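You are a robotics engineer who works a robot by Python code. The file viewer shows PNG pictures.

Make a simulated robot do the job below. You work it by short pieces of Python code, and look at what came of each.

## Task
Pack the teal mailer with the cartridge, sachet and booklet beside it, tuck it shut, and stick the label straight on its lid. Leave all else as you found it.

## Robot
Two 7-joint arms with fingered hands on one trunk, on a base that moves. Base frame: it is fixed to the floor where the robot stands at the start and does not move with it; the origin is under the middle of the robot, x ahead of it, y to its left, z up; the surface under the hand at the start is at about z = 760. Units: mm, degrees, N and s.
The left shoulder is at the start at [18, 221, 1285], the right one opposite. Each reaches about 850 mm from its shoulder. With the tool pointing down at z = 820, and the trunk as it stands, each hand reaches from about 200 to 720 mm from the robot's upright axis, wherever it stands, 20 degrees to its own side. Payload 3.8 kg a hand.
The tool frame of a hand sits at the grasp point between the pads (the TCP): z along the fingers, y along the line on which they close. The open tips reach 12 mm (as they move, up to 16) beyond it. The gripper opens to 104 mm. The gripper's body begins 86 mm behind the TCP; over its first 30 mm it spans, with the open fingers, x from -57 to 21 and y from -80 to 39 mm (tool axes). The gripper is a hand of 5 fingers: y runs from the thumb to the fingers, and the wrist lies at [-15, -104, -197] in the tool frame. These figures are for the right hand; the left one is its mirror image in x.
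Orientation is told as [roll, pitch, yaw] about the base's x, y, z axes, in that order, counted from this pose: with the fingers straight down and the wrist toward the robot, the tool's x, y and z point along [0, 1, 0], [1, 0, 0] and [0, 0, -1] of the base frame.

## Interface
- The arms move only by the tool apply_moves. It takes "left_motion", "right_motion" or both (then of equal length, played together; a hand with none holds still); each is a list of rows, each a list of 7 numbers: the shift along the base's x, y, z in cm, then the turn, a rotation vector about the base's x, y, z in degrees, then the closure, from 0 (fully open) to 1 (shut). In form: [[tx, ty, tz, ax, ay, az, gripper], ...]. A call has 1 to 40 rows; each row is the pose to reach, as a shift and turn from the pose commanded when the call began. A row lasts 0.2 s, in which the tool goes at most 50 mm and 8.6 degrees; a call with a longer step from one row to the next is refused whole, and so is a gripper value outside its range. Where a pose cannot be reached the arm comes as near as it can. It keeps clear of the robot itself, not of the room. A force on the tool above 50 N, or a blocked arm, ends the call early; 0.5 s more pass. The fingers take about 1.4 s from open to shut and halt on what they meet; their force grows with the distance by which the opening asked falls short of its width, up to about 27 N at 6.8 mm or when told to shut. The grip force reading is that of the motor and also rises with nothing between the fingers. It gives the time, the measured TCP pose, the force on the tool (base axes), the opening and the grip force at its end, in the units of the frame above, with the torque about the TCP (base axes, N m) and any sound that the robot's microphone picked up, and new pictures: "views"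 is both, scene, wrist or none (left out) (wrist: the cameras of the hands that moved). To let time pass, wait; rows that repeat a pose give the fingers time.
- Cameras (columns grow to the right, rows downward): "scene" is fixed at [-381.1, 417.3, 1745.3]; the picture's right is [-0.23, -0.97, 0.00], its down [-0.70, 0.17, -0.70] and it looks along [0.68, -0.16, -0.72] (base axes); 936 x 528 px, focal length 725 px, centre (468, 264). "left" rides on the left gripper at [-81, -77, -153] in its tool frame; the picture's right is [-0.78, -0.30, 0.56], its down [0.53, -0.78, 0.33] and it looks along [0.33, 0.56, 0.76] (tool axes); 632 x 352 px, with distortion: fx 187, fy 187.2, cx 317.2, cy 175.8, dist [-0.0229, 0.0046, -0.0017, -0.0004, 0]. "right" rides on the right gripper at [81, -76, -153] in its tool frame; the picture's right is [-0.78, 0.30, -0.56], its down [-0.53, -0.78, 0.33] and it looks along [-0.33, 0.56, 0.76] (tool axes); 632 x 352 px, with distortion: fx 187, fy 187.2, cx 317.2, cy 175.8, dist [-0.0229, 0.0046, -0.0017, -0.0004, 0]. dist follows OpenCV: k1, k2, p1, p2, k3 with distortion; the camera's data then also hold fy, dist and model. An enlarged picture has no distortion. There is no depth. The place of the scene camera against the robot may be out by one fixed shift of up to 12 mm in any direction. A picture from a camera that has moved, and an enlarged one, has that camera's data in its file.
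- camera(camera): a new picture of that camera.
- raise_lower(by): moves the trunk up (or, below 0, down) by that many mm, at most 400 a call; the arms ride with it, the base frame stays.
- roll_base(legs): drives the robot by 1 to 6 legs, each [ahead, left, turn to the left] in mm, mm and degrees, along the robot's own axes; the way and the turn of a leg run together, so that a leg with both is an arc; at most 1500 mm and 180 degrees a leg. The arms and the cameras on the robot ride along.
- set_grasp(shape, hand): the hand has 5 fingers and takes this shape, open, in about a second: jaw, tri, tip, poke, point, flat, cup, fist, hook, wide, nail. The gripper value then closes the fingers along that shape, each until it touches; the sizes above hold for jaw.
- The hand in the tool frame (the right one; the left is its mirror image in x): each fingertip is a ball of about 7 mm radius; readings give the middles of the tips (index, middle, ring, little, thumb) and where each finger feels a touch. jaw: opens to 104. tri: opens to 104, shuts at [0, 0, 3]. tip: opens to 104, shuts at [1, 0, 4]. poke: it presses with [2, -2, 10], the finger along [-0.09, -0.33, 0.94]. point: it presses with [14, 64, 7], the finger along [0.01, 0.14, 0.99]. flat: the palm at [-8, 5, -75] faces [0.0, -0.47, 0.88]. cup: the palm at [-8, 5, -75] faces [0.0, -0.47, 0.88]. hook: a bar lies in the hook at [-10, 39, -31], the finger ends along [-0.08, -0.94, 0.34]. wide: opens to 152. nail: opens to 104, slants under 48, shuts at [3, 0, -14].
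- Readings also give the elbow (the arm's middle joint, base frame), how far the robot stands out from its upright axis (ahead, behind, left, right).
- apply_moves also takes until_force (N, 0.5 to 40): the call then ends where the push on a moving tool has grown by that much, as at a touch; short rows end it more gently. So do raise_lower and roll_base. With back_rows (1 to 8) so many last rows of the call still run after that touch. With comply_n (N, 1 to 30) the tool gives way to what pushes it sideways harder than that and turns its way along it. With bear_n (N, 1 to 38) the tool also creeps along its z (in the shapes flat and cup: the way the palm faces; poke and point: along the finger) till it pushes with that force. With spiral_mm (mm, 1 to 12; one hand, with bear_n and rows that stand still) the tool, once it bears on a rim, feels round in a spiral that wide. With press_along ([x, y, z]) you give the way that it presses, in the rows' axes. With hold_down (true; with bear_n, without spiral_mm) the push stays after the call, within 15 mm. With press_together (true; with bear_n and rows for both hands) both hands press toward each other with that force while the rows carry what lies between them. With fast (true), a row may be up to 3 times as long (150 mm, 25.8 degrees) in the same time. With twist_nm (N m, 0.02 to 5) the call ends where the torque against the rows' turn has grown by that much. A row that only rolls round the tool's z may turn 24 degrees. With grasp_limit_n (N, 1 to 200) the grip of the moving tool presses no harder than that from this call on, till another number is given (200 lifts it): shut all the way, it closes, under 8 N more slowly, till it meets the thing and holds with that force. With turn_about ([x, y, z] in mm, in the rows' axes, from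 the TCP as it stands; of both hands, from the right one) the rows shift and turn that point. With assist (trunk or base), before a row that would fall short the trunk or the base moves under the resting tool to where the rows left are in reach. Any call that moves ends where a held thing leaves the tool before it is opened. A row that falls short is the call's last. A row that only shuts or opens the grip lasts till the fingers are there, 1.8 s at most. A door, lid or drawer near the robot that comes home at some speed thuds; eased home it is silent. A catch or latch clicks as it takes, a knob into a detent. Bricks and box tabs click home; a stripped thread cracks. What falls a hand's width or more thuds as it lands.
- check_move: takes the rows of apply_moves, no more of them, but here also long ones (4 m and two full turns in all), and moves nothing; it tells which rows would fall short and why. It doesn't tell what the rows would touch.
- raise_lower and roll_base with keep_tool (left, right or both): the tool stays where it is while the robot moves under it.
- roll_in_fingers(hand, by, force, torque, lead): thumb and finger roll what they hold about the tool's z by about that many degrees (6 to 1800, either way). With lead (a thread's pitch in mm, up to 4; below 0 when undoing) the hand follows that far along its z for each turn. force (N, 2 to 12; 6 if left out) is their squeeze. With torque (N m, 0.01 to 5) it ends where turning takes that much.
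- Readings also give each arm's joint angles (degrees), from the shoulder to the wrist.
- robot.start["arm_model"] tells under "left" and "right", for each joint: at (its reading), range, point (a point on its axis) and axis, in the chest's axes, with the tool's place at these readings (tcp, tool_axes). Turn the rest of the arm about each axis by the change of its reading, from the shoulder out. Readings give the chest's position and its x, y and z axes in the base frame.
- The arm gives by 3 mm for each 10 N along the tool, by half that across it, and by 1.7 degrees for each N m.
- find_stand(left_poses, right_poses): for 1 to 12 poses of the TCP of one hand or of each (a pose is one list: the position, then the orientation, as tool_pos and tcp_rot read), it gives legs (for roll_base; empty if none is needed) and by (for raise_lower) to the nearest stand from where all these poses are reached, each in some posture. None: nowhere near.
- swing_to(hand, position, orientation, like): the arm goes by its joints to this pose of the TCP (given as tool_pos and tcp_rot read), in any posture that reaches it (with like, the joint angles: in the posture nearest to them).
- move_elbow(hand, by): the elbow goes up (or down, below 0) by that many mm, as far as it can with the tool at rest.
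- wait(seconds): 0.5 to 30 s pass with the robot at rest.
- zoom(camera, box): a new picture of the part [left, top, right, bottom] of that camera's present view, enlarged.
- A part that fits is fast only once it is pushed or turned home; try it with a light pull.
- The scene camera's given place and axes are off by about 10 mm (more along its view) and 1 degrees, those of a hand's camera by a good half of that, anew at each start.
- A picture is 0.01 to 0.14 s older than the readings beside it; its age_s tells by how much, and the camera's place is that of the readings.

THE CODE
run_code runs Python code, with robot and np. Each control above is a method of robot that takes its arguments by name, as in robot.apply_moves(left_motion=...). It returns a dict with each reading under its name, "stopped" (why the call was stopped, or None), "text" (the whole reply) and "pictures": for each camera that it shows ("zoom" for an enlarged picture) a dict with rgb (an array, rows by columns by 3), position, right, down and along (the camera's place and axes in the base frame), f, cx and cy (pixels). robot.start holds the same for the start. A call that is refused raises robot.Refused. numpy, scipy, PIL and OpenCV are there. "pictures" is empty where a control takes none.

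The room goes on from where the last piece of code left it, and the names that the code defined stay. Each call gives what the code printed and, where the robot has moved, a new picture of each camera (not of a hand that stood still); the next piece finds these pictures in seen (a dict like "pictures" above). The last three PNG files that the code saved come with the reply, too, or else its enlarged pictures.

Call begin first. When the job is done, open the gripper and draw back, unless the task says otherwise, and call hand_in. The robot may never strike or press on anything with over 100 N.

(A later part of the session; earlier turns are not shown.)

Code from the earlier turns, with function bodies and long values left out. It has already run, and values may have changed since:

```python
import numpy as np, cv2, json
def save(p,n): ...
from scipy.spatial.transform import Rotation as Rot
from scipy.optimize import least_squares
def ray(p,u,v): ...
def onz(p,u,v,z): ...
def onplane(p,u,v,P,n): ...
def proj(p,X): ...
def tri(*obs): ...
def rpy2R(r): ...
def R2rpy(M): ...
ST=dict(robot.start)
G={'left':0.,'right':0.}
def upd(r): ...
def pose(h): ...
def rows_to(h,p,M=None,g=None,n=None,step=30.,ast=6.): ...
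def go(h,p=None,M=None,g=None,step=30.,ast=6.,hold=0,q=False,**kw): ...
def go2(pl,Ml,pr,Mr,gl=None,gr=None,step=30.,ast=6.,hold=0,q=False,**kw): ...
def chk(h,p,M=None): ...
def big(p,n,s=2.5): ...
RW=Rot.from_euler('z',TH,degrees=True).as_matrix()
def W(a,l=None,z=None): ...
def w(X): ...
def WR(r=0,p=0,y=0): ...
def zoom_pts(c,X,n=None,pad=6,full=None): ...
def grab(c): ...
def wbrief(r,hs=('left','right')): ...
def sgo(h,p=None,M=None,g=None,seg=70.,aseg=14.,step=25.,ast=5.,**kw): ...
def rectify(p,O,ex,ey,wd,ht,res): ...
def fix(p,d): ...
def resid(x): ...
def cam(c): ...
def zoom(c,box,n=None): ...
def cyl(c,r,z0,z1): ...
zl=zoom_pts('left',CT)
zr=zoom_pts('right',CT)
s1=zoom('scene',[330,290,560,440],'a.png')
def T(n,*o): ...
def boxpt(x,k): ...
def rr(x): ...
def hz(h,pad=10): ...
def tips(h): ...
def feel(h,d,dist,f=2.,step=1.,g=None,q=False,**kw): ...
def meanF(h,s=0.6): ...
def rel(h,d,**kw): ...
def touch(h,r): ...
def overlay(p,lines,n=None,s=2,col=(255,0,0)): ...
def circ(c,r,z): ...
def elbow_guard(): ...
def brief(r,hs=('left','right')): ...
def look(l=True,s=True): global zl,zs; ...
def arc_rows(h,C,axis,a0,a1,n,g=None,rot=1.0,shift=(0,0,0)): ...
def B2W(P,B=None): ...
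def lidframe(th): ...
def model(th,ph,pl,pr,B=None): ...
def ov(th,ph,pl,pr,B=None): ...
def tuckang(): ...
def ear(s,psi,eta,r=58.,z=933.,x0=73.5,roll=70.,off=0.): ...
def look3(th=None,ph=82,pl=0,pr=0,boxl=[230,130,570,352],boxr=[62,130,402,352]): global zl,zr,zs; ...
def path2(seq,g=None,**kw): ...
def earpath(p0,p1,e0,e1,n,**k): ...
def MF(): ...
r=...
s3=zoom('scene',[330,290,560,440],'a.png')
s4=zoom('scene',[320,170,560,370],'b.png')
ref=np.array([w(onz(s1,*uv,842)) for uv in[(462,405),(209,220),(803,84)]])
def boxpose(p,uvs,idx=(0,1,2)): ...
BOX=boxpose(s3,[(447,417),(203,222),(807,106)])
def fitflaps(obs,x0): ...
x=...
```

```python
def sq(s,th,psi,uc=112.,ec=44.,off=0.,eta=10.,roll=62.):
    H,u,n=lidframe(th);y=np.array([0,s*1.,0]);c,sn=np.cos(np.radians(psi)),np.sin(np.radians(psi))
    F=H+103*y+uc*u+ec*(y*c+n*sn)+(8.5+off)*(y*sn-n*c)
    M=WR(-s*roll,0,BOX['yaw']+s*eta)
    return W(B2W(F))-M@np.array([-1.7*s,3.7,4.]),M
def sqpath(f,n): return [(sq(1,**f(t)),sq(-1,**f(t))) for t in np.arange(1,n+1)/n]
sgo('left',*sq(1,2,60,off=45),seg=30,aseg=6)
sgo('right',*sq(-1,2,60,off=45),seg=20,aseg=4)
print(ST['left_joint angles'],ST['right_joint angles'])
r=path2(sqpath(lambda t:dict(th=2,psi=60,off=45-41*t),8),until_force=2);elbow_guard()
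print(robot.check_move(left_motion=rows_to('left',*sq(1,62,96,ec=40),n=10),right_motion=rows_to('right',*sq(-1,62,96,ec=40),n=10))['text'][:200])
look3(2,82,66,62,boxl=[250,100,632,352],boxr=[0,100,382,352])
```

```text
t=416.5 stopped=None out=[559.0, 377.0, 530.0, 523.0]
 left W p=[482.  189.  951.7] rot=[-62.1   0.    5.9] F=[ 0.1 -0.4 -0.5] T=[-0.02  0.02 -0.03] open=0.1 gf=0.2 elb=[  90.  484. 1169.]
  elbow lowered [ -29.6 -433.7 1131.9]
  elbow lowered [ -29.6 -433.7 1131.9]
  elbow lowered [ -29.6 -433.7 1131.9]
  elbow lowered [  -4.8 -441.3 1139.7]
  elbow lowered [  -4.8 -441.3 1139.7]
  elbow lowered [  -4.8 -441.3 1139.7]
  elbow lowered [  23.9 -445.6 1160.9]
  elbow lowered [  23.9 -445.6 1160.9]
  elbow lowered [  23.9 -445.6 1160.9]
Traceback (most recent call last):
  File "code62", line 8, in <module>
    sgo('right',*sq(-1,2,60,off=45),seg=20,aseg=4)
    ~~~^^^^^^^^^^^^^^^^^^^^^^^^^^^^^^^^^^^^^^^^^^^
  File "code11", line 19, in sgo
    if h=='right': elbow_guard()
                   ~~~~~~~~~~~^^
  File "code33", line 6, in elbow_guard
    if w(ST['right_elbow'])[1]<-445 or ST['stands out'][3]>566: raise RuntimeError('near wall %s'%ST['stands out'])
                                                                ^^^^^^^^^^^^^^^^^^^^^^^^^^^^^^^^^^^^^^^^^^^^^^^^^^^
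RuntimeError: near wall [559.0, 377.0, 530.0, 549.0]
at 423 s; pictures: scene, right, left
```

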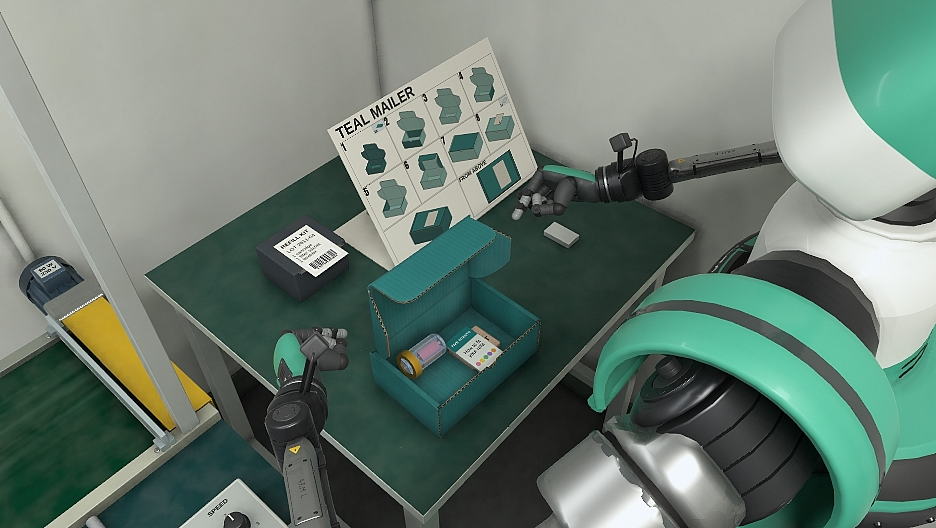

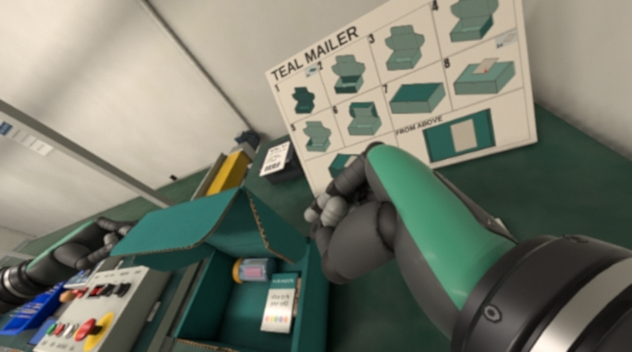

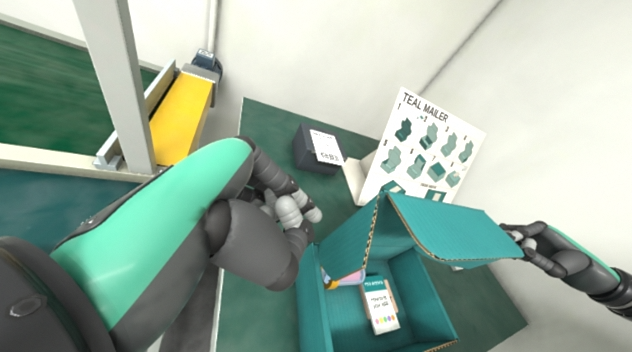

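```python
AM=robot.start['arm_model']
def fk(h,q):
    m=AM[h];Rm=np.eye(3);t=np.zeros(3);pts=[]
    for i in range(7):
        P=np.array(m['point'][i]);a=np.array(m['axis'][i]);a=a/np.linalg.norm(a)
        pts.append(Rm@P+t)
        Q=Rot.from_rotvec(a*np.radians(q[i]-m['at'][i])).as_matrix()
        t=t+Rm@(P-Q@P);Rm=Rm@Q
    C=np.array(ST['chest axes']).T;c=np.array(ST['chest position'])
    return c+C@(Rm@np.array(m['tcp'])+t),C@Rm@np.array(m['tool_axes']).T,[c+C@p for p in pts]
for h in('left','right'):
    p,M,pts=fk(h,ST[h+'_joint angles']);print(ST[h+'_joint angles'],w(p),w(pose(h)[0]),R2rpy(RW.T@M),w(pts[3]),w(ST[h+'_elbow']))
def ik(h,p,M,q0,el=None):
    lo,hi=np.array(AM[h]['range']).T
    def f(q):
        pp,MM,pts=fk(h,q);e=list(pp-p)+list(Rot.from_matrix(MM@M.T).as_rotvec(degrees=True)*3)
        return e+([(w(pts[3])[1]-el)*0.2] if el is not None else list((q-q0)*0.01))
    s=least_squares(f,np.clip(q0,lo+1,hi-1),bounds=(lo,hi));return s.x,np.linalg.norm(s.fun[:6]),w(fk(h,s.x)[2][3])
for nm,ps in(('pre',sq(-1,2,60,off=45)),('sq',sq(-1,2,96,ec=40)),('end',sq(-1,62,96,ec=40))):
    for el in(-420,-380,-340,-300,-260):
        for q0 in([0,40,-10,100,-60,-30,160],[0,40,-10,100,40,-30,80],[0,40,-10,100,-100,30,170]):
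            q,e,eb=ik('right',*ps,np.array(q0,float),el)
            if e<1 and abs(eb[1]-el)<5: print(nm,el,q.round(),eb.round())
```

```text
[36.6, 59.2, -64.8, 89.5, -25.5, 13.0, 155.8] [482.5 189.1 951.8] [482.  189.1 951.5] [-62.    0.1   5.8] [  89.2  483.  1170.9] [  87.6  481.7 1172. ]
[10.0, 62.9, -41.2, 102.4, -28.0, 1.6, 155.3] [ 446.7 -167.8  952.6] [ 445.9 -167.6  951.6] [ 63.6  -0.3 -17. ] [  23.2 -447.3 1158.8] [  23.9 -445.6 1160.9]
pre -420 [  5.  53. -27. 100.  93. -15.  25.] [  16. -420. 1118.]
pre -380 [ -2.  40. -13. 100.  83. -27.  24.] [  -5. -380. 1076.]
pre -340 [ -4.  30.  -4. 100.  76. -36.  20.] [ -14. -340. 1048.]
pre -300 [ -4.  20.   3. 100.  71. -44.  17.] [ -15. -300. 1030.]
pre -260 [ -3.  12.  10. 100.  66. -52.  13.] [ -11. -260. 1018.]
sq -420 [  9.  54. -39. 107.  34. -10.  84.] [  26. -420. 1120.]
sq -420 [  9.  54. -39. 107.  34. -10.  84.] [  26. -420. 1120.]
sq -420 [  9.  54. -39. 107.  34. -10.  84.] [  26. -420. 1120.]
sq -380 [ -2.  41. -22. 107.  57. -20.  49.] [  -7. -380. 1076.]
sq -380 [ -2.  41. -22. 107.  57. -20.  49.] [  -7. -380. 1076.]
sq -380 [ -2.  41. -22. 107.  57. -20.  49.] [  -7. -380. 1076.]
sq -340 [ -6.  31. -13. 107.  60. -28.  37.] [ -25. -340. 1048.]
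sq -340 [ -6.  31. -13. 107.  60. -28.  37.] [ -25. -340. 1048.]
sq -340 [ -6.  31. -13. 107.  60. -28.  37.] [ -25. -340. 1048.]
sq -300 [ -8.  21.  -6. 107.  60. -36.  29.] [ -35. -300. 1030.]
sq -300 [ -8.  21.  -6. 107.  60. -36.  29.] [ -35. -300. 1030.]
sq -300 [ -8.  21.  -6. 107.  60. -36.  29.] [ -35. -300. 1030.]
sq -260 [ -8.  13.  -0. 107.  58. -43.  22.] [ -40. -260. 1018.]
sq -260 [ -8.  13.  -0. 107.  58. -43.  22.] [ -40. -260. 1018.]
sq -260 [ -8.  13.  -0. 107.  58. -43.  22.] [ -40. -260. 1018.]
end -420 [  5.  54. -53. 102.  91.  11.  23.] [   7. -420. 1116.]
end -420 [  5.  54. -53. 102.  91.  11.  23.] [   7. -420. 1116.]
end -380 [-11.  43. -30. 101. -71.   3. 172.] [ -43. -383. 1079.]
end -380 [-12.  42. -29. 102.  97.  -4.   3.] [ -47. -380. 1077.]
end -380 [-11.  43. -30. 101. -71.   3. 172.] [ -43. -383. 1079.]
end -340 [-17.  31. -17. 102.  86. -15.   5.] [ -75. -340. 1054.]
end -300 [-20.  22.  -9. 102.  81. -23.   2.] [ -92. -300. 1038.]
end -260 [-21.  13.  -3. 102.  76. -31.  -2.] [-100. -260. 1028.]
at 423 s; pictures: none, as the robot has not moved
```

```python
def simswing(h,q1,n=7):
    q0=np.array(ST[h+'_joint angles'])
    for t in np.linspace(0,1,n):
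        p,M,pts=fk(h,q0+(q1-q0)*t);print('  tcp',w(p).round(),'rot',R2rpy(RW.T@M).round(),'elb',w(pts[3]).round(),'wrist',w(pts[5]).round())
PR=(W(450,-195,965),sq(-1,2,60)[1]);PLf=(W(475,230,965),sq(1,2,60)[1])
qR,e,eb=ik('right',*PR,np.array([-2,40,-13,100,83,-27,24.]),-350);print(qR,e,eb);simswing('right',qR)
qL,e,eb=ik('left',*PLf,np.array([-2,40,-13,100,83,-27,24.]),400);print(qL,e,eb);simswing('left',qL)
```

```text
[ -6.2  31.5   2.3 100.3  81.8 -40.   16.4] 1.9722164637328112e-13 [ -24. -350. 1054.]
  tcp [ 447. -168.  953.] rot [ 64.  -0. -17.] elb [  23. -447. 1159.] wrist [ 293. -313. 1026.]
  tcp [ 481. -182.  969.] rot [ 64.  -5. -25.] elb [  21. -434. 1137.] wrist [ 305. -303. 1034.]
  tcp [ 500. -201.  970.] rot [ 61.  -5. -30.] elb [  16. -420. 1117.] wrist [ 313. -301. 1042.]
  tcp [ 503. -213.  959.] rot [ 57.  -3. -32.] elb [   9. -404. 1099.] wrist [ 318. -304. 1047.]
  tcp [ 492. -214.  948.] rot [ 55.   1. -29.] elb [  -0. -387. 1082.] wrist [ 319. -313. 1050.]
  tcp [ 472. -205.  948.] rot [ 57.   3. -22.] elb [ -11. -369. 1067.] wrist [ 315. -328. 1049.]
  tcp [ 450. -195.  965.] rot [ 62.   0. -14.] elb [ -24. -350. 1054.] wrist [ 305. -346. 1044.]
[  4.5  32.2  -3.2  90.3  88.8 -46.3   8.3] 1.5648036693501394e-13 [  22.9  400.  1058.1]
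  tcp [483. 189. 952.] rot [-62.   0.   6.] elb [  89.  483. 1171.] wrist [ 360.  359. 1031.]
  tcp [531. 196. 983.] rot [-64.  -8.  16.] elb [  88.  470. 1150.] wrist [ 371.  342. 1041.]
  tcp [559. 218. 988.] rot [-62. -10.  25.] elb [  83.  457. 1129.] wrist [ 378.  334. 1050.]
  tcp [563. 237. 972.] rot [-57.  -6.  28.] elb [  74.  443. 1109.] wrist [ 381.  337. 1056.]
  tcp [545. 242. 953.] rot [-54.  -0.  25.] elb [  60.  429. 1090.] wrist [ 378.  349. 1057.]
  tcp [512. 235. 947.] rot [-55.   4.  17.] elb [  43.  415. 1073.] wrist [ 369.  370. 1054.]
  tcp [475. 230. 965.] rot [-62.   0.   6.] elb [  23.  400. 1058.] wrist [ 352.  399. 1044.]
at 423 s; pictures: none, as the robot has not moved
```

```python
def swing(h,p,M,like=None):
    r=upd(robot.swing_to(hand=h,position=[float(x) for x in p],orientation=[float(x) for x in R2rpy(M)],**({} if like is None else dict(like=[float(x) for x in like]))));brief(r,(h,));print(r[h+'_joint angles']);return r
swing('right',*PR,qR);swing('left',*PLf,qL)
def elbow_guard():
    for i in range(2):
        if w(ST['right_elbow'])[1]<-395:
            upd(robot.move_elbow(hand='right',by=-35)); print('  elbow lowered',w(ST['right_elbow']),ST['right_joint angles'])
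        else: break
    if w(ST['right_elbow'])[1]<-440 or ST['stands out'][3]>566: raise RuntimeError('near wall %s'%ST['stands out'])
sgo('left',*sq(1,2,60,off=35),seg=30,aseg=6)
sgo('right',*sq(-1,2,60,off=35),seg=20,aseg=4)
print(ST['left_joint angles'],ST['right_joint angles'])
r=path2(sqpath(lambda t:dict(th=2,psi=60,off=35-33*t),7),until_force=2);elbow_guard()
print(ST['left_joint angles'],ST['right_joint angles'])
look3(2,82,66,62,boxl=[250,100,632,352],boxr=[0,100,382,352])
```

```text
t=426.3 stopped=None out=[559.0, 377.0, 530.0, 441.0]
 right W p=[ 449.8 -194.7  966. ] rot=[ 62.2   0.1 -13.9] F=[-0.3  0.5 -0.4] T=[0.01 0.02 0.03] open=0.0 gf=0.0 elb=[ -25. -348. 1053.]
[-6.4, 31.8, 2.3, 100.4, 82.3, -39.9, 16.3]
t=429.4 stopped=None out=[551.0, 377.0, 440.0, 441.0]
 left W p=[474.5 229.9 963.5] rot=[-61.9  -0.1   6.2] F=[0.  0.7 0.3] T=[-0.02  0.01 -0.03] open=0.1 gf=0.0 elb=[  25.  400. 1057.]
[4.3, 32.0, -3.0, 90.5, 88.5, -46.2, 8.3]
t=430.9 stopped=None out=[553.0, 377.0, 425.0, 441.0]
 left W p=[476.9 183.  952.4] rot=[-62.    0.    6.2] F=[-0.5  0.4  1.1] T=[-0.02 -0.02 -0.01] open=0.1 gf=0.1 elb=[  26.  383. 1046.]
t=432.8 stopped=None out=[553.0, 377.0, 425.0, 426.0]
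 right W p=[ 453.7 -149.9  951.2] rot=[ 61.8   0.4 -13.9] F=[-0.3  0.1  0.6] T=[-0.    0.01  0.03] open=0.0 gf=0.0 elb=[ -17. -333. 1043.]
[5.1, 28.6, -7.9, 91.7, 82.4, -42.0, 12.1] [-4.8, 28.5, -3.3, 101.2, 73.8, -36.6, 21.6]
t=434.8 stopped=None out=[534.0, 377.0, 423.0, 416.0]
 left W p=[457.2 154.3 953.6] rot=[-61.9   0.1   5.7] F=[-0.7  0.  -0.4] T=[ 0.01 -0.02  0.03] open=0.1 gf=0.2 elb=[  14.  381. 1043.]
 right W p=[ 438.8 -119.3  953.2] rot=[ 62.1  -0.3 -13.8] F=[ 0.6 -0.8  0.8] T=[-0.03 -0.02 -0.02] open=0.0 gf=0.1 elb=[ -30. -323. 1038.]
 right_touch: [[5.0, -4.0, 8.2], None, None, None, None]
[1.7, 28.0, -9.6, 97.3, 77.7, -39.8, 16.6] [-7.6, 26.2, -5.0, 105.9, 66.9, -34.7, 26.1]
at 435 s; pictures: scene, right, left, a.png, c.png, b.png
```

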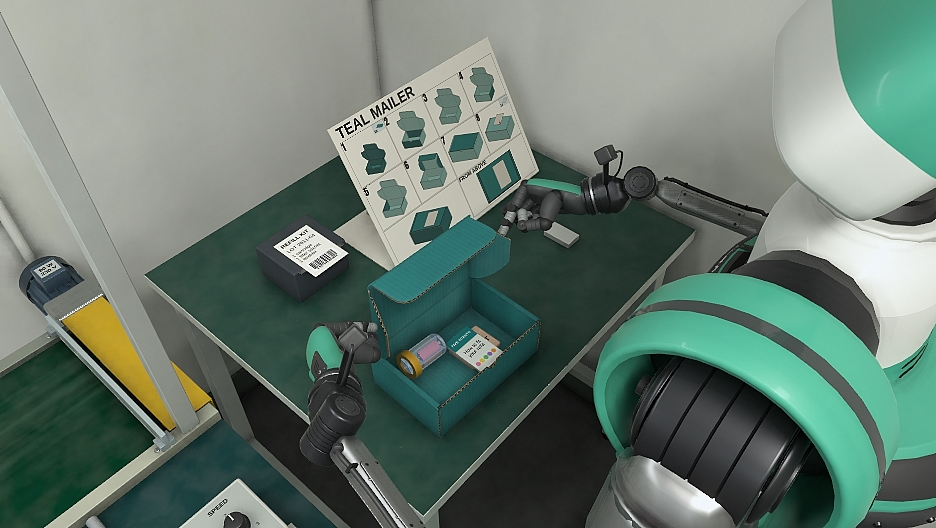

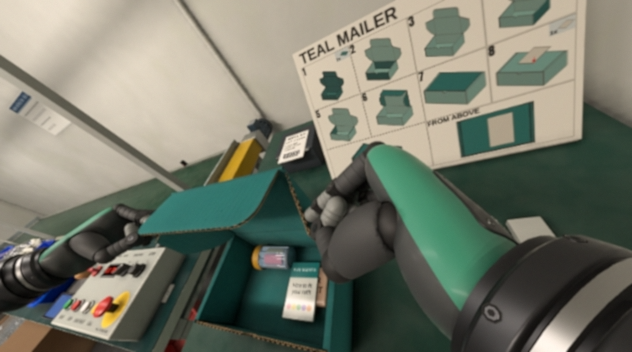

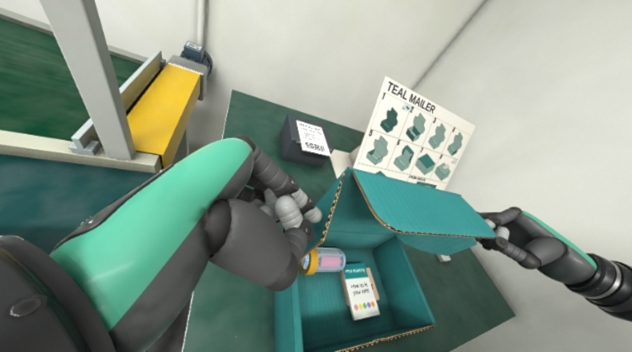

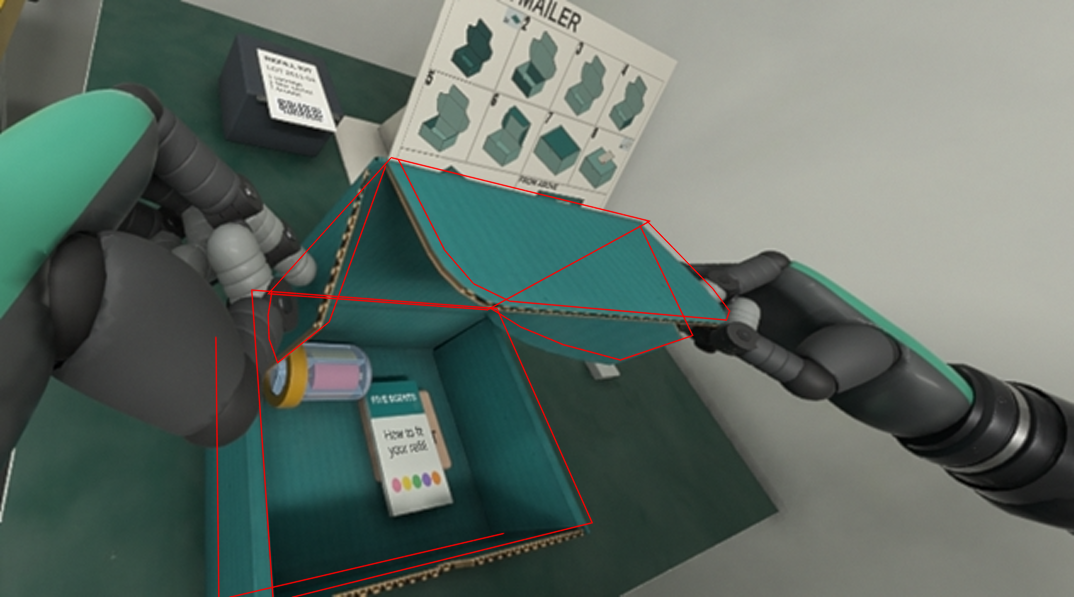

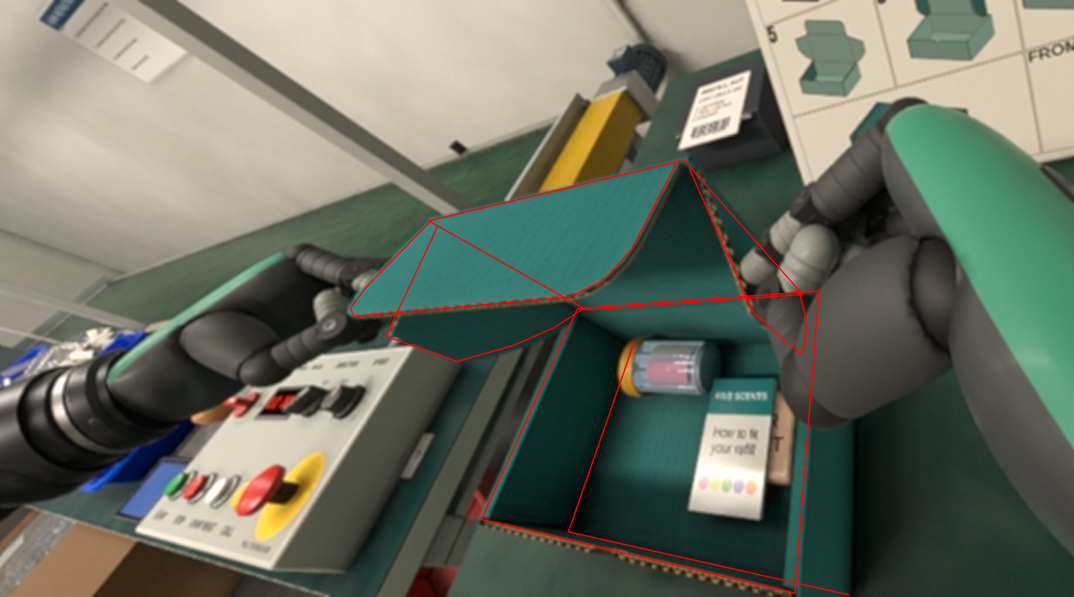

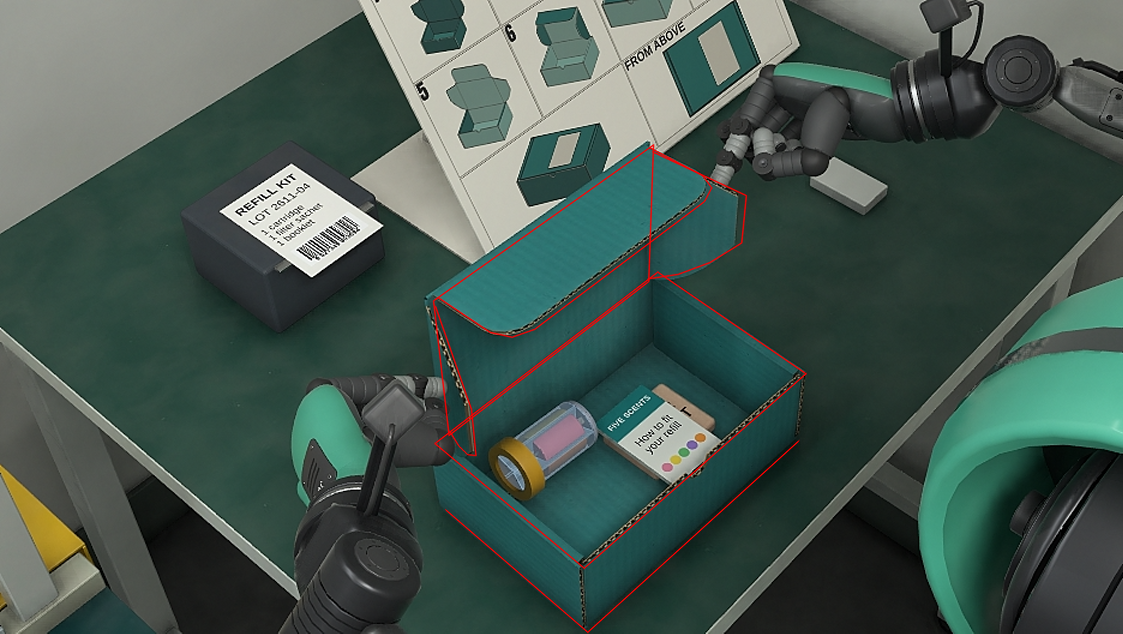

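```python
seq=[(sq(1,2,64+32*t,ec=44-4*t),sq(-1,2,58+38*t,ec=44-4*t)) for t in np.arange(1,13)/12]
r=path2(seq,until_force=8);MF();elbow_guard()
if not r['stopped']: r=path2(sqpath(lambda t:dict(th=2+16*t,psi=96,ec=40),8),until_force=6);MF()
look3(18,82,96,96,boxl=[250,100,632,352],boxr=[0,100,382,352])
```

```text
t=437.8 stopped=None out=[525.0, 377.0, 415.0, 400.0]
 left W p=[449.7 130.2 952.2] rot=[-62.4  -0.3   6.2] F=[-0.9  1.5 -0.1] T=[-0.01 -0.01 -0.03] open=0.1 gf=0.1 elb=[   3.  368. 1038.]
 right W p=[433.1 -92.7 953.3] rot=[ 62.4   0.1 -13.9] F=[-0.2 -1.5  0.2] T=[0.02 0.01 0.04] open=0.0 gf=0.0 elb=[ -34. -308. 1031.]
 left_touch: [[-4.7, 5.7, 11.4], None, None, None, None]
 right_touch: [[5.2, 2.0, 10.5], None, None, None, None]
 mean F L [-0.3  1.7  0.6] R [-0.1 -1.6  0.1]
t=440.5 stopped=None out=[496.0, 377.0, 420.0, 404.0]
 left W p=[420.  131.2 936.5] rot=[-62.1   0.    6.4] F=[0.2 1.1 1.2] T=[-0.02  0.03  0.02] open=0.1 gf=0.0 elb=[ -23.  378. 1042.]
 right W p=[405.1 -89.7 935.6] rot=[ 61.5   0.  -13.9] F=[ 0.3 -1.1  0. ] T=[ 0.   -0.01  0.01] open=0.0 gf=0.1 elb=[ -61. -312. 1036.]
 left_touch: [[-5.4, 3.2, 11.1], None, None, None, None]
 right_touch: [[5.3, 5.4, 12.1], None, None, None, None]
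 mean F L [0.2 0.7 0.3] R [-0.5 -1.1  0.2]
at 441 s; pictures: scene, right, left, a.png, c.png, b.png
```

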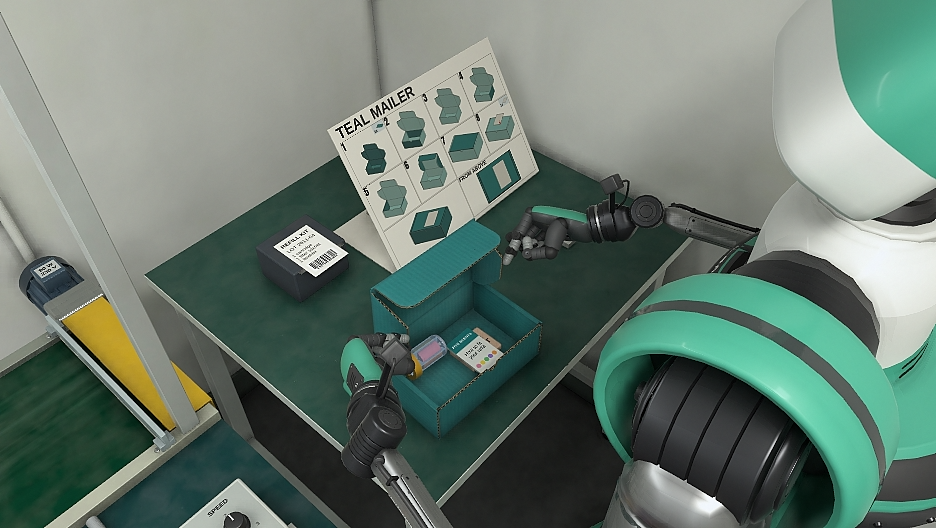

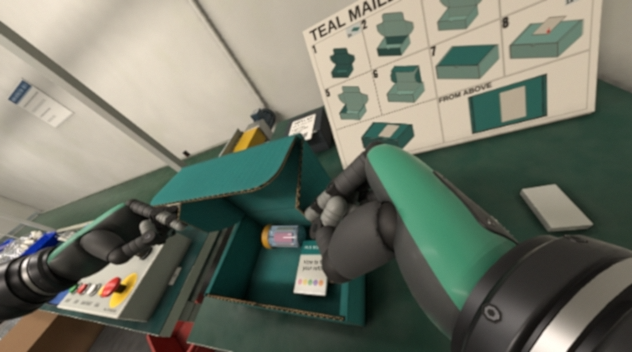

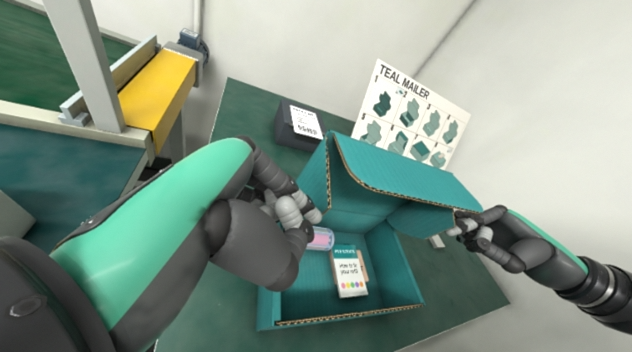

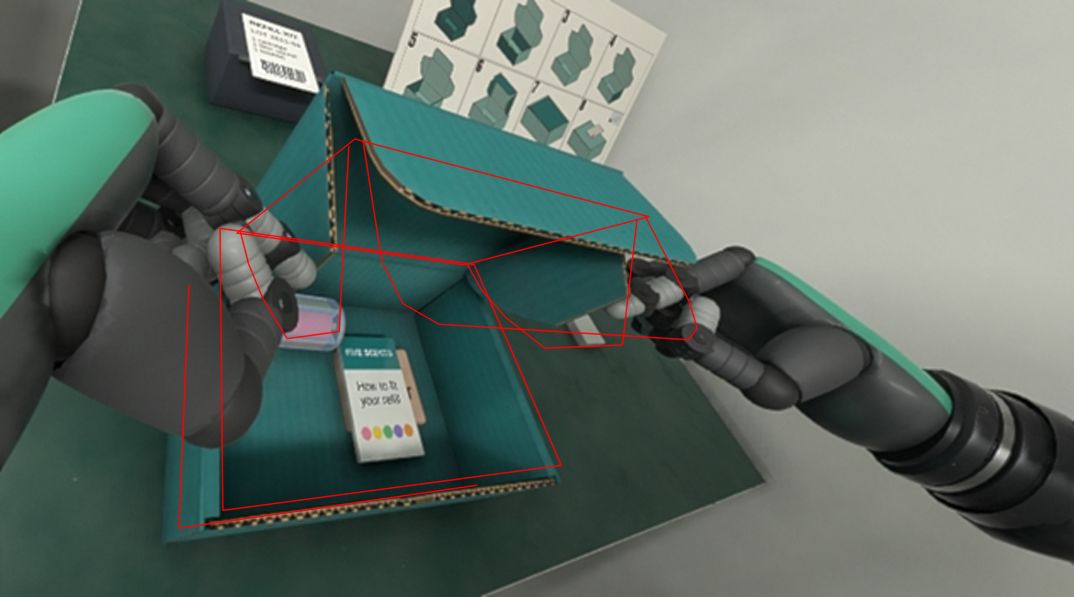

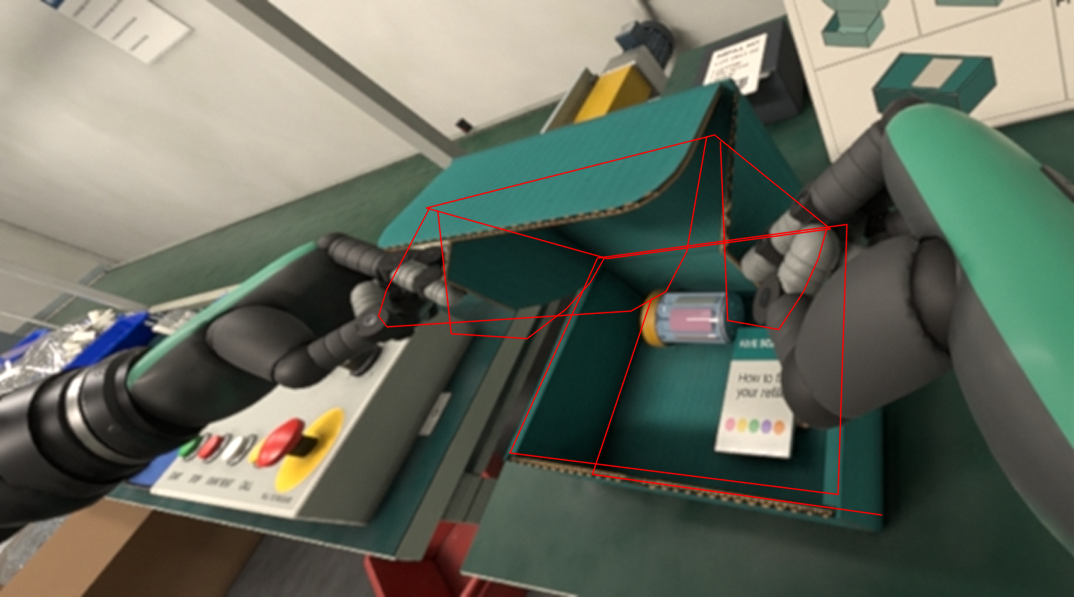

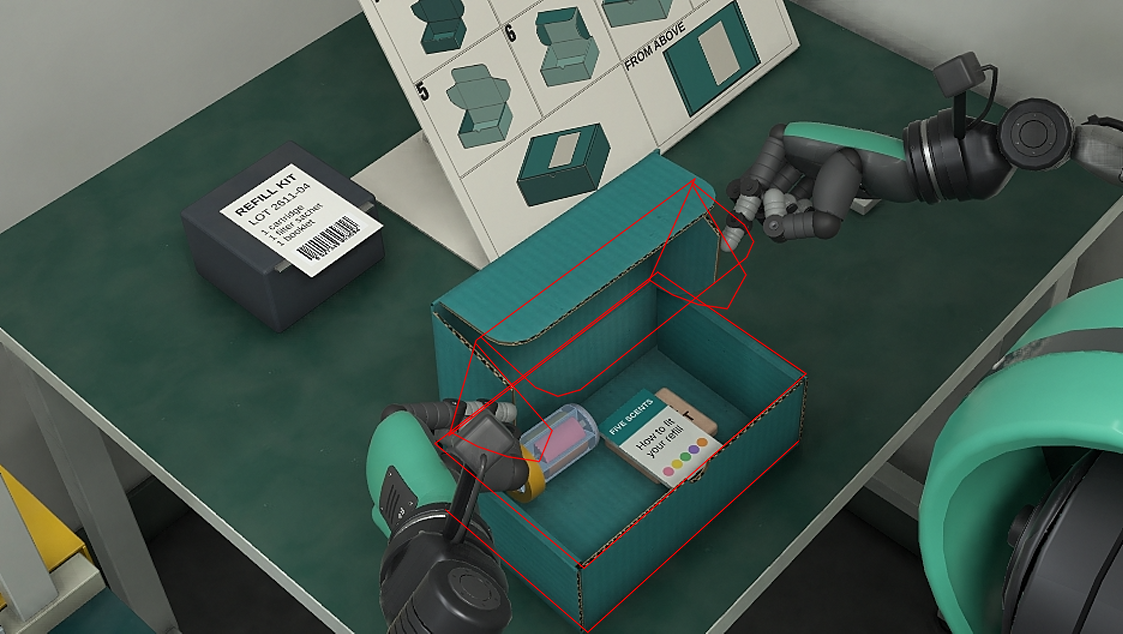

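```python
r=path2([(sq(1,4,96-38*t,ec=66-8*t,uc=100,off=12*t*t),sq(-1,4,96-38*t,ec=66-8*t,uc=100,off=12*t*t)) for t in np.arange(1,11)/10]);elbow_guard()
sgo('left',W(480,225,955),seg=40);sgo('right',W(455,-185,955),seg=30)
for h in('left','right'):
    r=upd(robot.set_grasp(shape='tri',hand=h))
r=go2(None,None,None,None,0.58,0.58,hold=2);print(r['left_fingertips'],r['right_fingertips'])
s3=zoom('scene',[330,290,560,440],'a.png');s4=zoom('scene',[320,170,560,370],'b.png')
```

```text
t=443.7 stopped=None out=[527.0, 377.0, 428.0, 428.0]
 left W p=[451.2 172.4 939.7] rot=[-62.    0.1   6.3] F=[ 0.1  0.6 -0.2] T=[-0.    0.01  0.02] open=0.1 gf=0.1 elb=[   0.  385. 1044.]
 right W p=[ 430.8 -135.2  938.2] rot=[ 62.3   0.1 -13.9] F=[ 0.7 -0.8  0.9] T=[ 0.   -0.03  0.02] open=0.0 gf=0.1 elb=[ -37. -335. 1046.]
t=445.6 stopped=None out=[556.0, 377.0, 436.0, 428.0]
 left W p=[480.3 226.7 955. ] rot=[-61.8   0.4   6. ] F=[ 0.2 -0.1 -0.6] T=[ 0.02 -0.01  0.04] open=0.1 gf=0.0 elb=[  31.  395. 1055.]
t=447.3 stopped=None out=[556.0, 377.0, 436.0, 444.0]
 right W p=[ 453.9 -186.1  955.8] rot=[ 62.3   0.  -13.9] F=[ 1.   0.3 -0.2] T=[-0.02  0.01  0.01] open=0.0 gf=0.1 elb=[ -20. -352. 1056.]
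t=451.1 stopped=None out=[578.0, 377.0, 436.0, 443.0]
 left W p=[480.2 226.5 954.8] rot=[-61.8   0.4   6. ] F=[0.1 0.  0.2] T=[0.01 0.   0.02] open=42.6 gf=0.1 elb=[  31.  395. 1055.]
 right W p=[ 453.6 -185.9  955.6] rot=[ 62.3   0.1 -13.9] F=[ 0.3  0.2 -0.2] T=[ 0.   -0.01  0.03] open=44.2 gf=0.0 elb=[ -20. -352. 1056.]
[[-9.0, 28.5, 4.0], [8.8, 29.2, 3.6], [25.2, -6.7, -54.9], [35.9, -8.2, -62.5], [0.1, -29.1, 2.5]] [[9.1, 28.6, 3.7], [-9.1, 29.1, 3.7], [-25.3, -6.5, -54.4], [-36.8, -7.6, -62.4], [-0.2, -28.8, 2.8]]
at 451 s; pictures: scene, right, left, a.png, b.png
```

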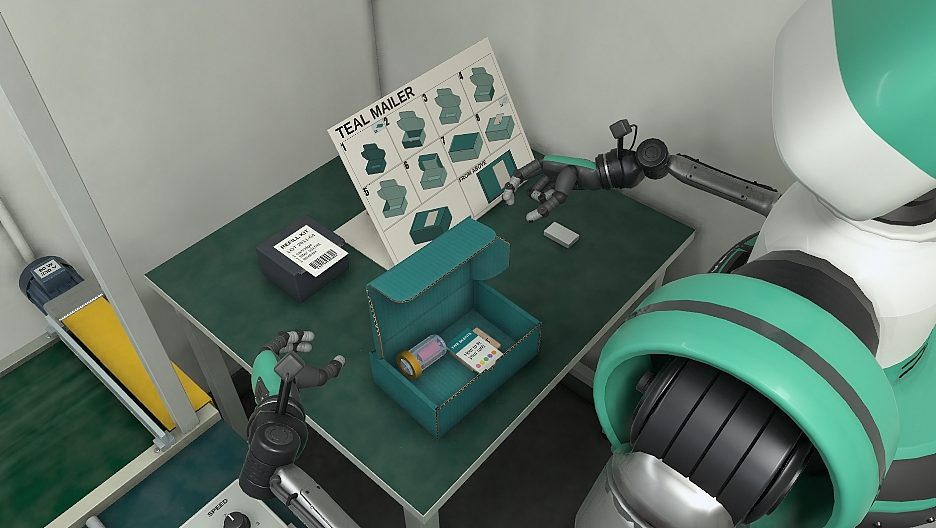

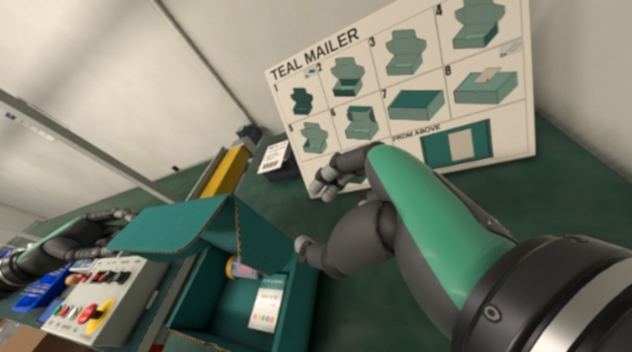

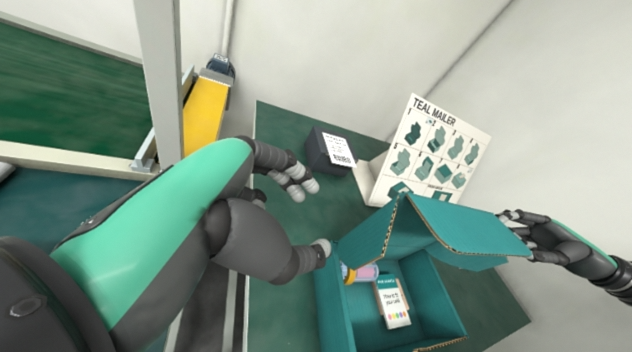

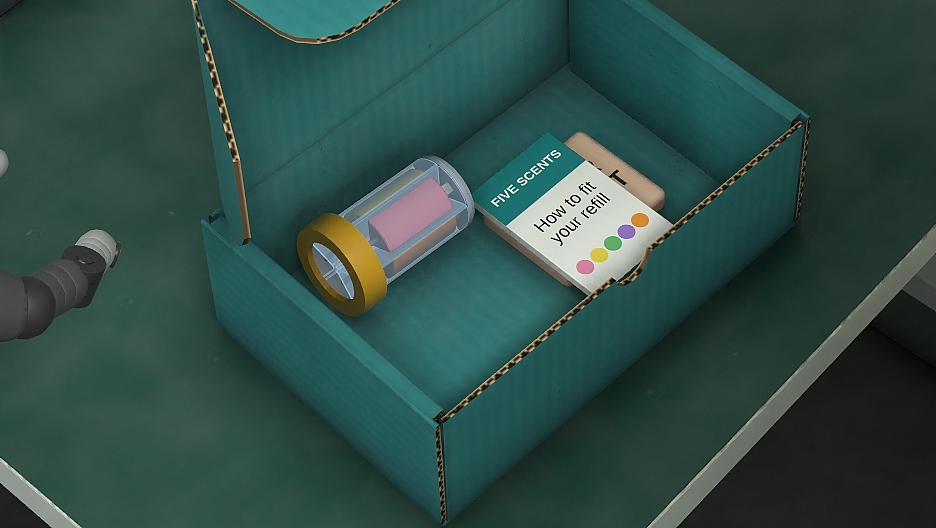

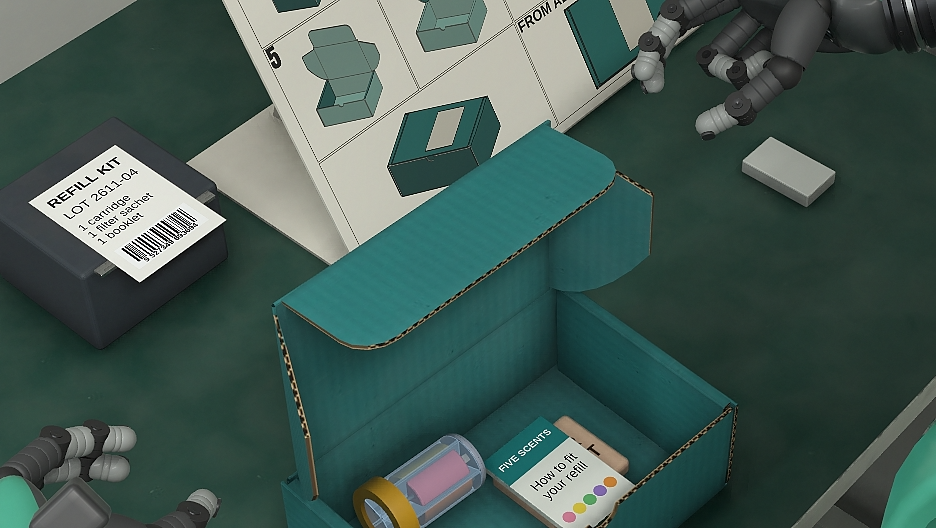

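```python
BOX=boxpose(s3,[(439,423),(202,223),(809,118)]);print(BOX)
x=fitflaps([('Ltip',s4,308,438),('Llow',s4,316,497),('Rtip',s4,652,195),('Rlow',s4,650,254),('CL',s4,277,304),('CR',s4,548,123)],[1,60,60])
def hug(s,th,psi=95.,uc=114.,out=0.,back=0.,eta=-30.,roll=82.,pitch=None,sep=29.):
    pitch=th*0.9 if pitch is None else pitch
    Bm=Rot.from_euler('z',BOX['yaw'],degrees=True).as_matrix()
    Mb=Rot.from_euler('y',-pitch,degrees=True).as_matrix()@rpy2R([-s*roll,0,s*eta])
    H,u,n=lidframe(th);y=np.array([0,s*1.,0])
    fs=np.array([[9,sep,3.7],[-9,sep,3.7]])@Mb.T;tb=Mb@np.array([0,-sep,2.7])
    pn=-(9.5+back)-(fs@n).max()           # fingertips on the lid's back
    e=pn+tb@n
    lat=103+8.5+e*np.cos(np.radians(psi))/np.sin(np.radians(psi))+8.5*(1/np.sin(np.radians(psi))-1)+out
    P=H+n*pn+u*(uc-tb@u)+y*(lat-tb@y)
    hug.info=dict(e=round(e,1),fing_lat=((P-H)@y+fs@y).round(1),fing_u=((P-H)@u+fs@u).round(),thumb_z=(P+tb)[2].round())
    return W(B2W(P)),RW@Bm@Mb
for h,s in(('left',1),('right',-1)):
    q=np.array(ST[h+'_joint angles'])
    for a in [dict(th=0,psi=55,out=25,back=5),dict(th=0),dict(th=30),dict(th=60)]:
        p,M=hug(s,**a);q,e,eb=ik(h,p,M,q);print(h,a,w(p).round(),hug.info,q.round(),e.round(1),eb.round(),'wrist',w(p+M@np.array([15*s,-104,-197])).round())
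```

```text
res 0.6
{'a': 414.0, 'l': 23.3, 'yaw': -5.3}
[-0.9 60.4 73.1] 0.5927522048349568
left {'th': 0, 'psi': 55, 'out': 25, 'back': 5} [493. 167. 956.] {'e': np.float64(34.6), 'fing_lat': array([133.8, 131.7]), 'fing_u': array([105., 123.]), 'thumb_z': np.float64(956.0)} [ 54.  14. -10.  11.  97. -92. -32.] 19.8 [ 222.  312. 1154.] wrist [523. 388. 968.]
left {'th': 0} [483. 113. 956.] {'e': np.float64(39.6), 'fing_lat': array([79.3, 77.1]), 'fing_u': array([105., 123.]), 'thumb_z': np.float64(956.0)} [ 53.   9. -12.  11.  99. -90. -32.] 8.6 [ 225.  288. 1150.] wrist [512. 334. 968.]
left {'th': 30} [429. 118. 933.] {'e': np.float64(40.0), 'fing_lat': array([79.3, 77.1]), 'fing_u': array([102., 120.]), 'thumb_z': np.float64(920.0)} [ 31.  13.  -7.  43. 102. -90. -49.] 0.0 [ 148.  306. 1072.] wrist [451. 340. 948.]
left {'th': 60} [394. 121. 886.] {'e': np.float64(39.6), 'fing_lat': array([79.3, 77.1]), 'fing_u': array([100., 118.]), 'thumb_z': np.float64(864.0)} [ 25.  12.  -3.  43. 104. -93. -81.] 0.0 [ 121.  304. 1054.] wrist [409. 344. 900.]
right {'th': 0, 'psi': 55, 'out': 25, 'back': 5} [ 466. -133.  956.] {'e': np.float64(34.6), 'fing_lat': array([131.7, 133.8]), 'fing_u': array([123., 105.]), 'thumb_z': np.float64(956.0)} [ 34.  17.  -3.  40. 101. -88. -21.] 0.0 [ 154. -282. 1086.] wrist [ 454. -355.  968.]
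right {'th': 0} [466. -78. 956.] {'e': np.float64(39.6), 'fing_lat': array([77.1, 79.3]), 'fing_u': array([123., 105.]), 'thumb_z': np.float64(956.0)} [ 30.  13.  -4.  48.  99. -82. -17.] 0.0 [ 143. -261. 1070.] wrist [ 454. -300.  968.]
right {'th': 30} [411. -73. 933.] {'e': np.float64(40.0), 'fing_lat': array([77.1, 79.3]), 'fing_u': array([120., 102.]), 'thumb_z': np.float64(920.0)} [ 15.  12.   1.  65. 101. -81. -42.] 0.0 [  77. -257. 1034.] wrist [ 392. -295.  948.]
right {'th': 60} [376. -69. 886.] {'e': np.float64(39.6), 'fing_lat': array([77.1, 79.3]), 'fing_u': array([118., 100.]), 'thumb_z': np.float64(864.0)} [  9.   9.   4.  64. 103. -84. -75.] 0.0 [  48. -245. 1023.] wrist [ 350. -291.  900.]
at 451 s; pictures: none, as the robot has not moved
```

```python
def hug(s,th,psi=95.,uc=114.,out=0.,back=0.,tilt=15.,sep=29.):
    pitch=th*0.9;eta=-24+11*th/60.
    Bm=Rot.from_euler('z',BOX['yaw'],degrees=True).as_matrix()
    Mb=Rot.from_euler('x',s*tilt,degrees=True).as_matrix()@Rot.from_euler('y',-pitch,degrees=True).as_matrix()@rpy2R([-s*90,0,s*eta])
    H,u,n=lidframe(th);y=np.array([0,s*1.,0])
    fs=np.array([[9,sep,3.7],[-9,sep,3.7]])@Mb.T;tb=Mb@np.array([0,-sep,2.7])
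    pn=-(9.5+back)-(fs@n).max()
    e=pn+tb@n
    lat=103+e*np.cos(np.radians(psi))/np.sin(np.radians(psi))+8.5/np.sin(np.radians(psi))+out
    P=H+n*pn+u*(uc-tb@u)+y*(lat-tb@y)
    hug.info='e=%.0f lat=%s u=%s tz=%.0f'%(e,((P-H)@y+fs@y).round(),((P-H)@u+fs@u).round(),(P+tb)[2])
    return W(B2W(P)),RW@Bm@Mb
r=upd(robot.raise_lower(by=-90,keep_tool='both'));brief(r);elbow_guard()
for h,s in(('left',1),('right',-1)):
    q=np.array(ST[h+'_joint angles'])
    for a in [dict(th=0,psi=58,out=22,back=5),dict(th=0),dict(th=30),dict(th=60)]:
        p,M=hug(s,**a);q,e,eb=ik(h,p,M,q);print(h,a,w(p).round(),hug.info,q.round(),e.round(1),eb.round(),'wrist',w(p+M@np.array([15*s,-104,-197])).round())
```

```text
t=453.2 stopped=None out=[578.0, 377.0, 477.0, 476.0]
 left W p=[480.4 226.1 956.2] rot=[-61.8   0.4   6. ] F=[0.  0.4 0.4] T=[-0.01  0.01 -0.02] open=42.9 gf=0.0 elb=[ 31. 429. 985.]
 right W p=[ 453.2 -185.2  954.7] rot=[ 62.3   0.  -13.9] F=[-0.9  0.4 -0.7] T=[ 0.   -0.01  0.01] open=44.2 gf=0.1 elb=[ -13. -379.  984.]
left {'th': 0, 'psi': 58, 'out': 22, 'back': 5} [491. 167. 953.] e=38 lat=[137. 133.] u=[ 99. 116.] tz=956 [ 37.  23. -10.  62. 100. -86.   2.] 0.0 [ 168.  357. 1002.] wrist [496. 386. 996.]
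left {'th': 0} [481. 116. 953.] e=43 lat=[86. 82.] u=[ 99. 116.] tz=956 [ 34.  20. -12.  70.  98. -81.   6.] 0.0 [157. 343. 986.] wrist [487. 335. 996.]
left {'th': 30} [429. 120. 930.] e=42 lat=[85. 81.] u=[ 97. 115.] tz=919 [ 19.  19.  -3.  82. 101. -79. -23.] 0.0 [ 95. 338. 951.] wrist [424. 342. 958.]
left {'th': 60} [395. 124. 884.] e=41 lat=[84. 81.] u=[ 97. 114.] tz=863 [ 13.  13.   2.  77. 108. -86. -59.] 0.0 [ 70. 314. 936.] wrist [394. 347. 887.]
right {'th': 0, 'psi': 58, 'out': 22, 'back': 5} [ 463. -132.  953.] e=38 lat=[133. 137.] u=[116.  99.] tz=956 [ 21.  27.  -2.  82.  99. -76.  10.] 0.0 [ 101. -326.  971.] wrist [ 428. -348.  996.]
right {'th': 0} [463. -80. 953.] e=43 lat=[82. 86.] u=[116.  99.] tz=956 [ 21.  23.  -6.  86.  95. -71.  13.] 0.0 [ 100. -308.  962.] wrist [ 428. -297.  996.]
right {'th': 30} [411. -75. 930.] e=42 lat=[81. 85.] u=[115.  97.] tz=919 [  7.  18.   1.  96.  98. -69. -18.] 0.0 [  36. -288.  937.] wrist [ 365. -292.  958.]
right {'th': 60} [377. -72. 884.] e=41 lat=[81. 84.] u=[114.  97.] tz=863 [  1.  11.   6.  90. 106. -77. -58.] 0.0 [  10. -253.  925.] wrist [ 335. -291.  887.]
at 453 s; pictures: scene
```

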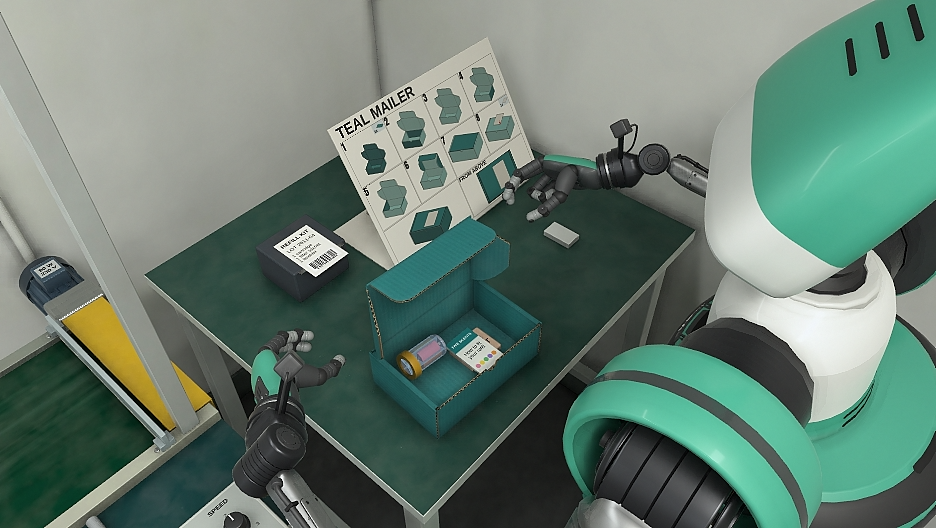

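```python
_hug=hug
def hug2(s,th,**k): return _hug(s,th,tilt=17+9*th/60.,**k)
for th in(0,30,60,66):
    p,M=hug2(1,th);print(hug.info,w(p+M@np.array([15,-104,-197])).round())
sgo('left',*hug2(1,-1,psi=58,out=40,back=6),seg=30,aseg=6)
sgo('right',*hug2(-1,-1,psi=70,out=45,back=6),seg=25,aseg=5)
r=path2([(hug2(1,-1,psi=60,out=40-37*t,back=6-3*t),hug2(-1,-1,psi=73,out=45-42*t,back=6-3*t)) for t in np.arange(1,11)/10],until_force=2);elbow_guard()
look3(-1,82,60,73,boxl=[250,100,632,352],boxr=[0,100,382,352])
```

```text
e=43 lat=[87. 82.] u=[ 98. 115.] tz=956 [ 487.  334. 1003.]
e=41 lat=[84. 78.] u=[ 95. 112.] tz=920 [425. 336. 982.]
e=37 lat=[78. 73.] u=[ 94. 111.] tz=867 [396. 339. 931.]
e=36 lat=[77. 73.] u=[ 94. 112.] tz=855 [395. 339. 919.]
t=459.4 stopped=None out=[612.0, 377.0, 425.0, 476.0]
 left W p=[494.6 183.2 952.8] rot=[-74.5   7.3 -28.3] F=[-0.  -0.2  0.1] T=[-0.   -0.02  0.03] open=42.9 gf=0.0 elb=[ 169.  379. 1015.]
t=464.1 stopped=None out=[611.0, 377.0, 425.0, 442.0]
 right W p=[ 464.7 -145.1  955.5] rot=[74.8  7.6 17.6] F=[0.8 0.1 0.3] T=[-0.03 -0.   -0.04] open=44.2 gf=0.0 elb=[ 100. -352.  989.]
t=466.6 stopped=None out=[606.0, 377.0, 403.0, 430.0]
 left W p=[488.9 146.3 950.9] rot=[-75.4   7.7 -28.4] F=[-0.1 -0.2  0.3] T=[-0.    0.01  0.02] open=42.9 gf=0.0 elb=[ 166.  365. 1001.]
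 right W p=[ 466.5 -101.2  952.2] rot=[74.9  7.6 17.8] F=[-0.1 -0.9  0. ] T=[-0.04  0.   -0.02] open=44.4 gf=0.0 elb=[ 105. -336.  977.]
 right_touch: [None, None, None, None, [3.4, -32.7, 12.2]]
at 467 s; pictures: scene, right, left, a.png, c.png, b.png
```

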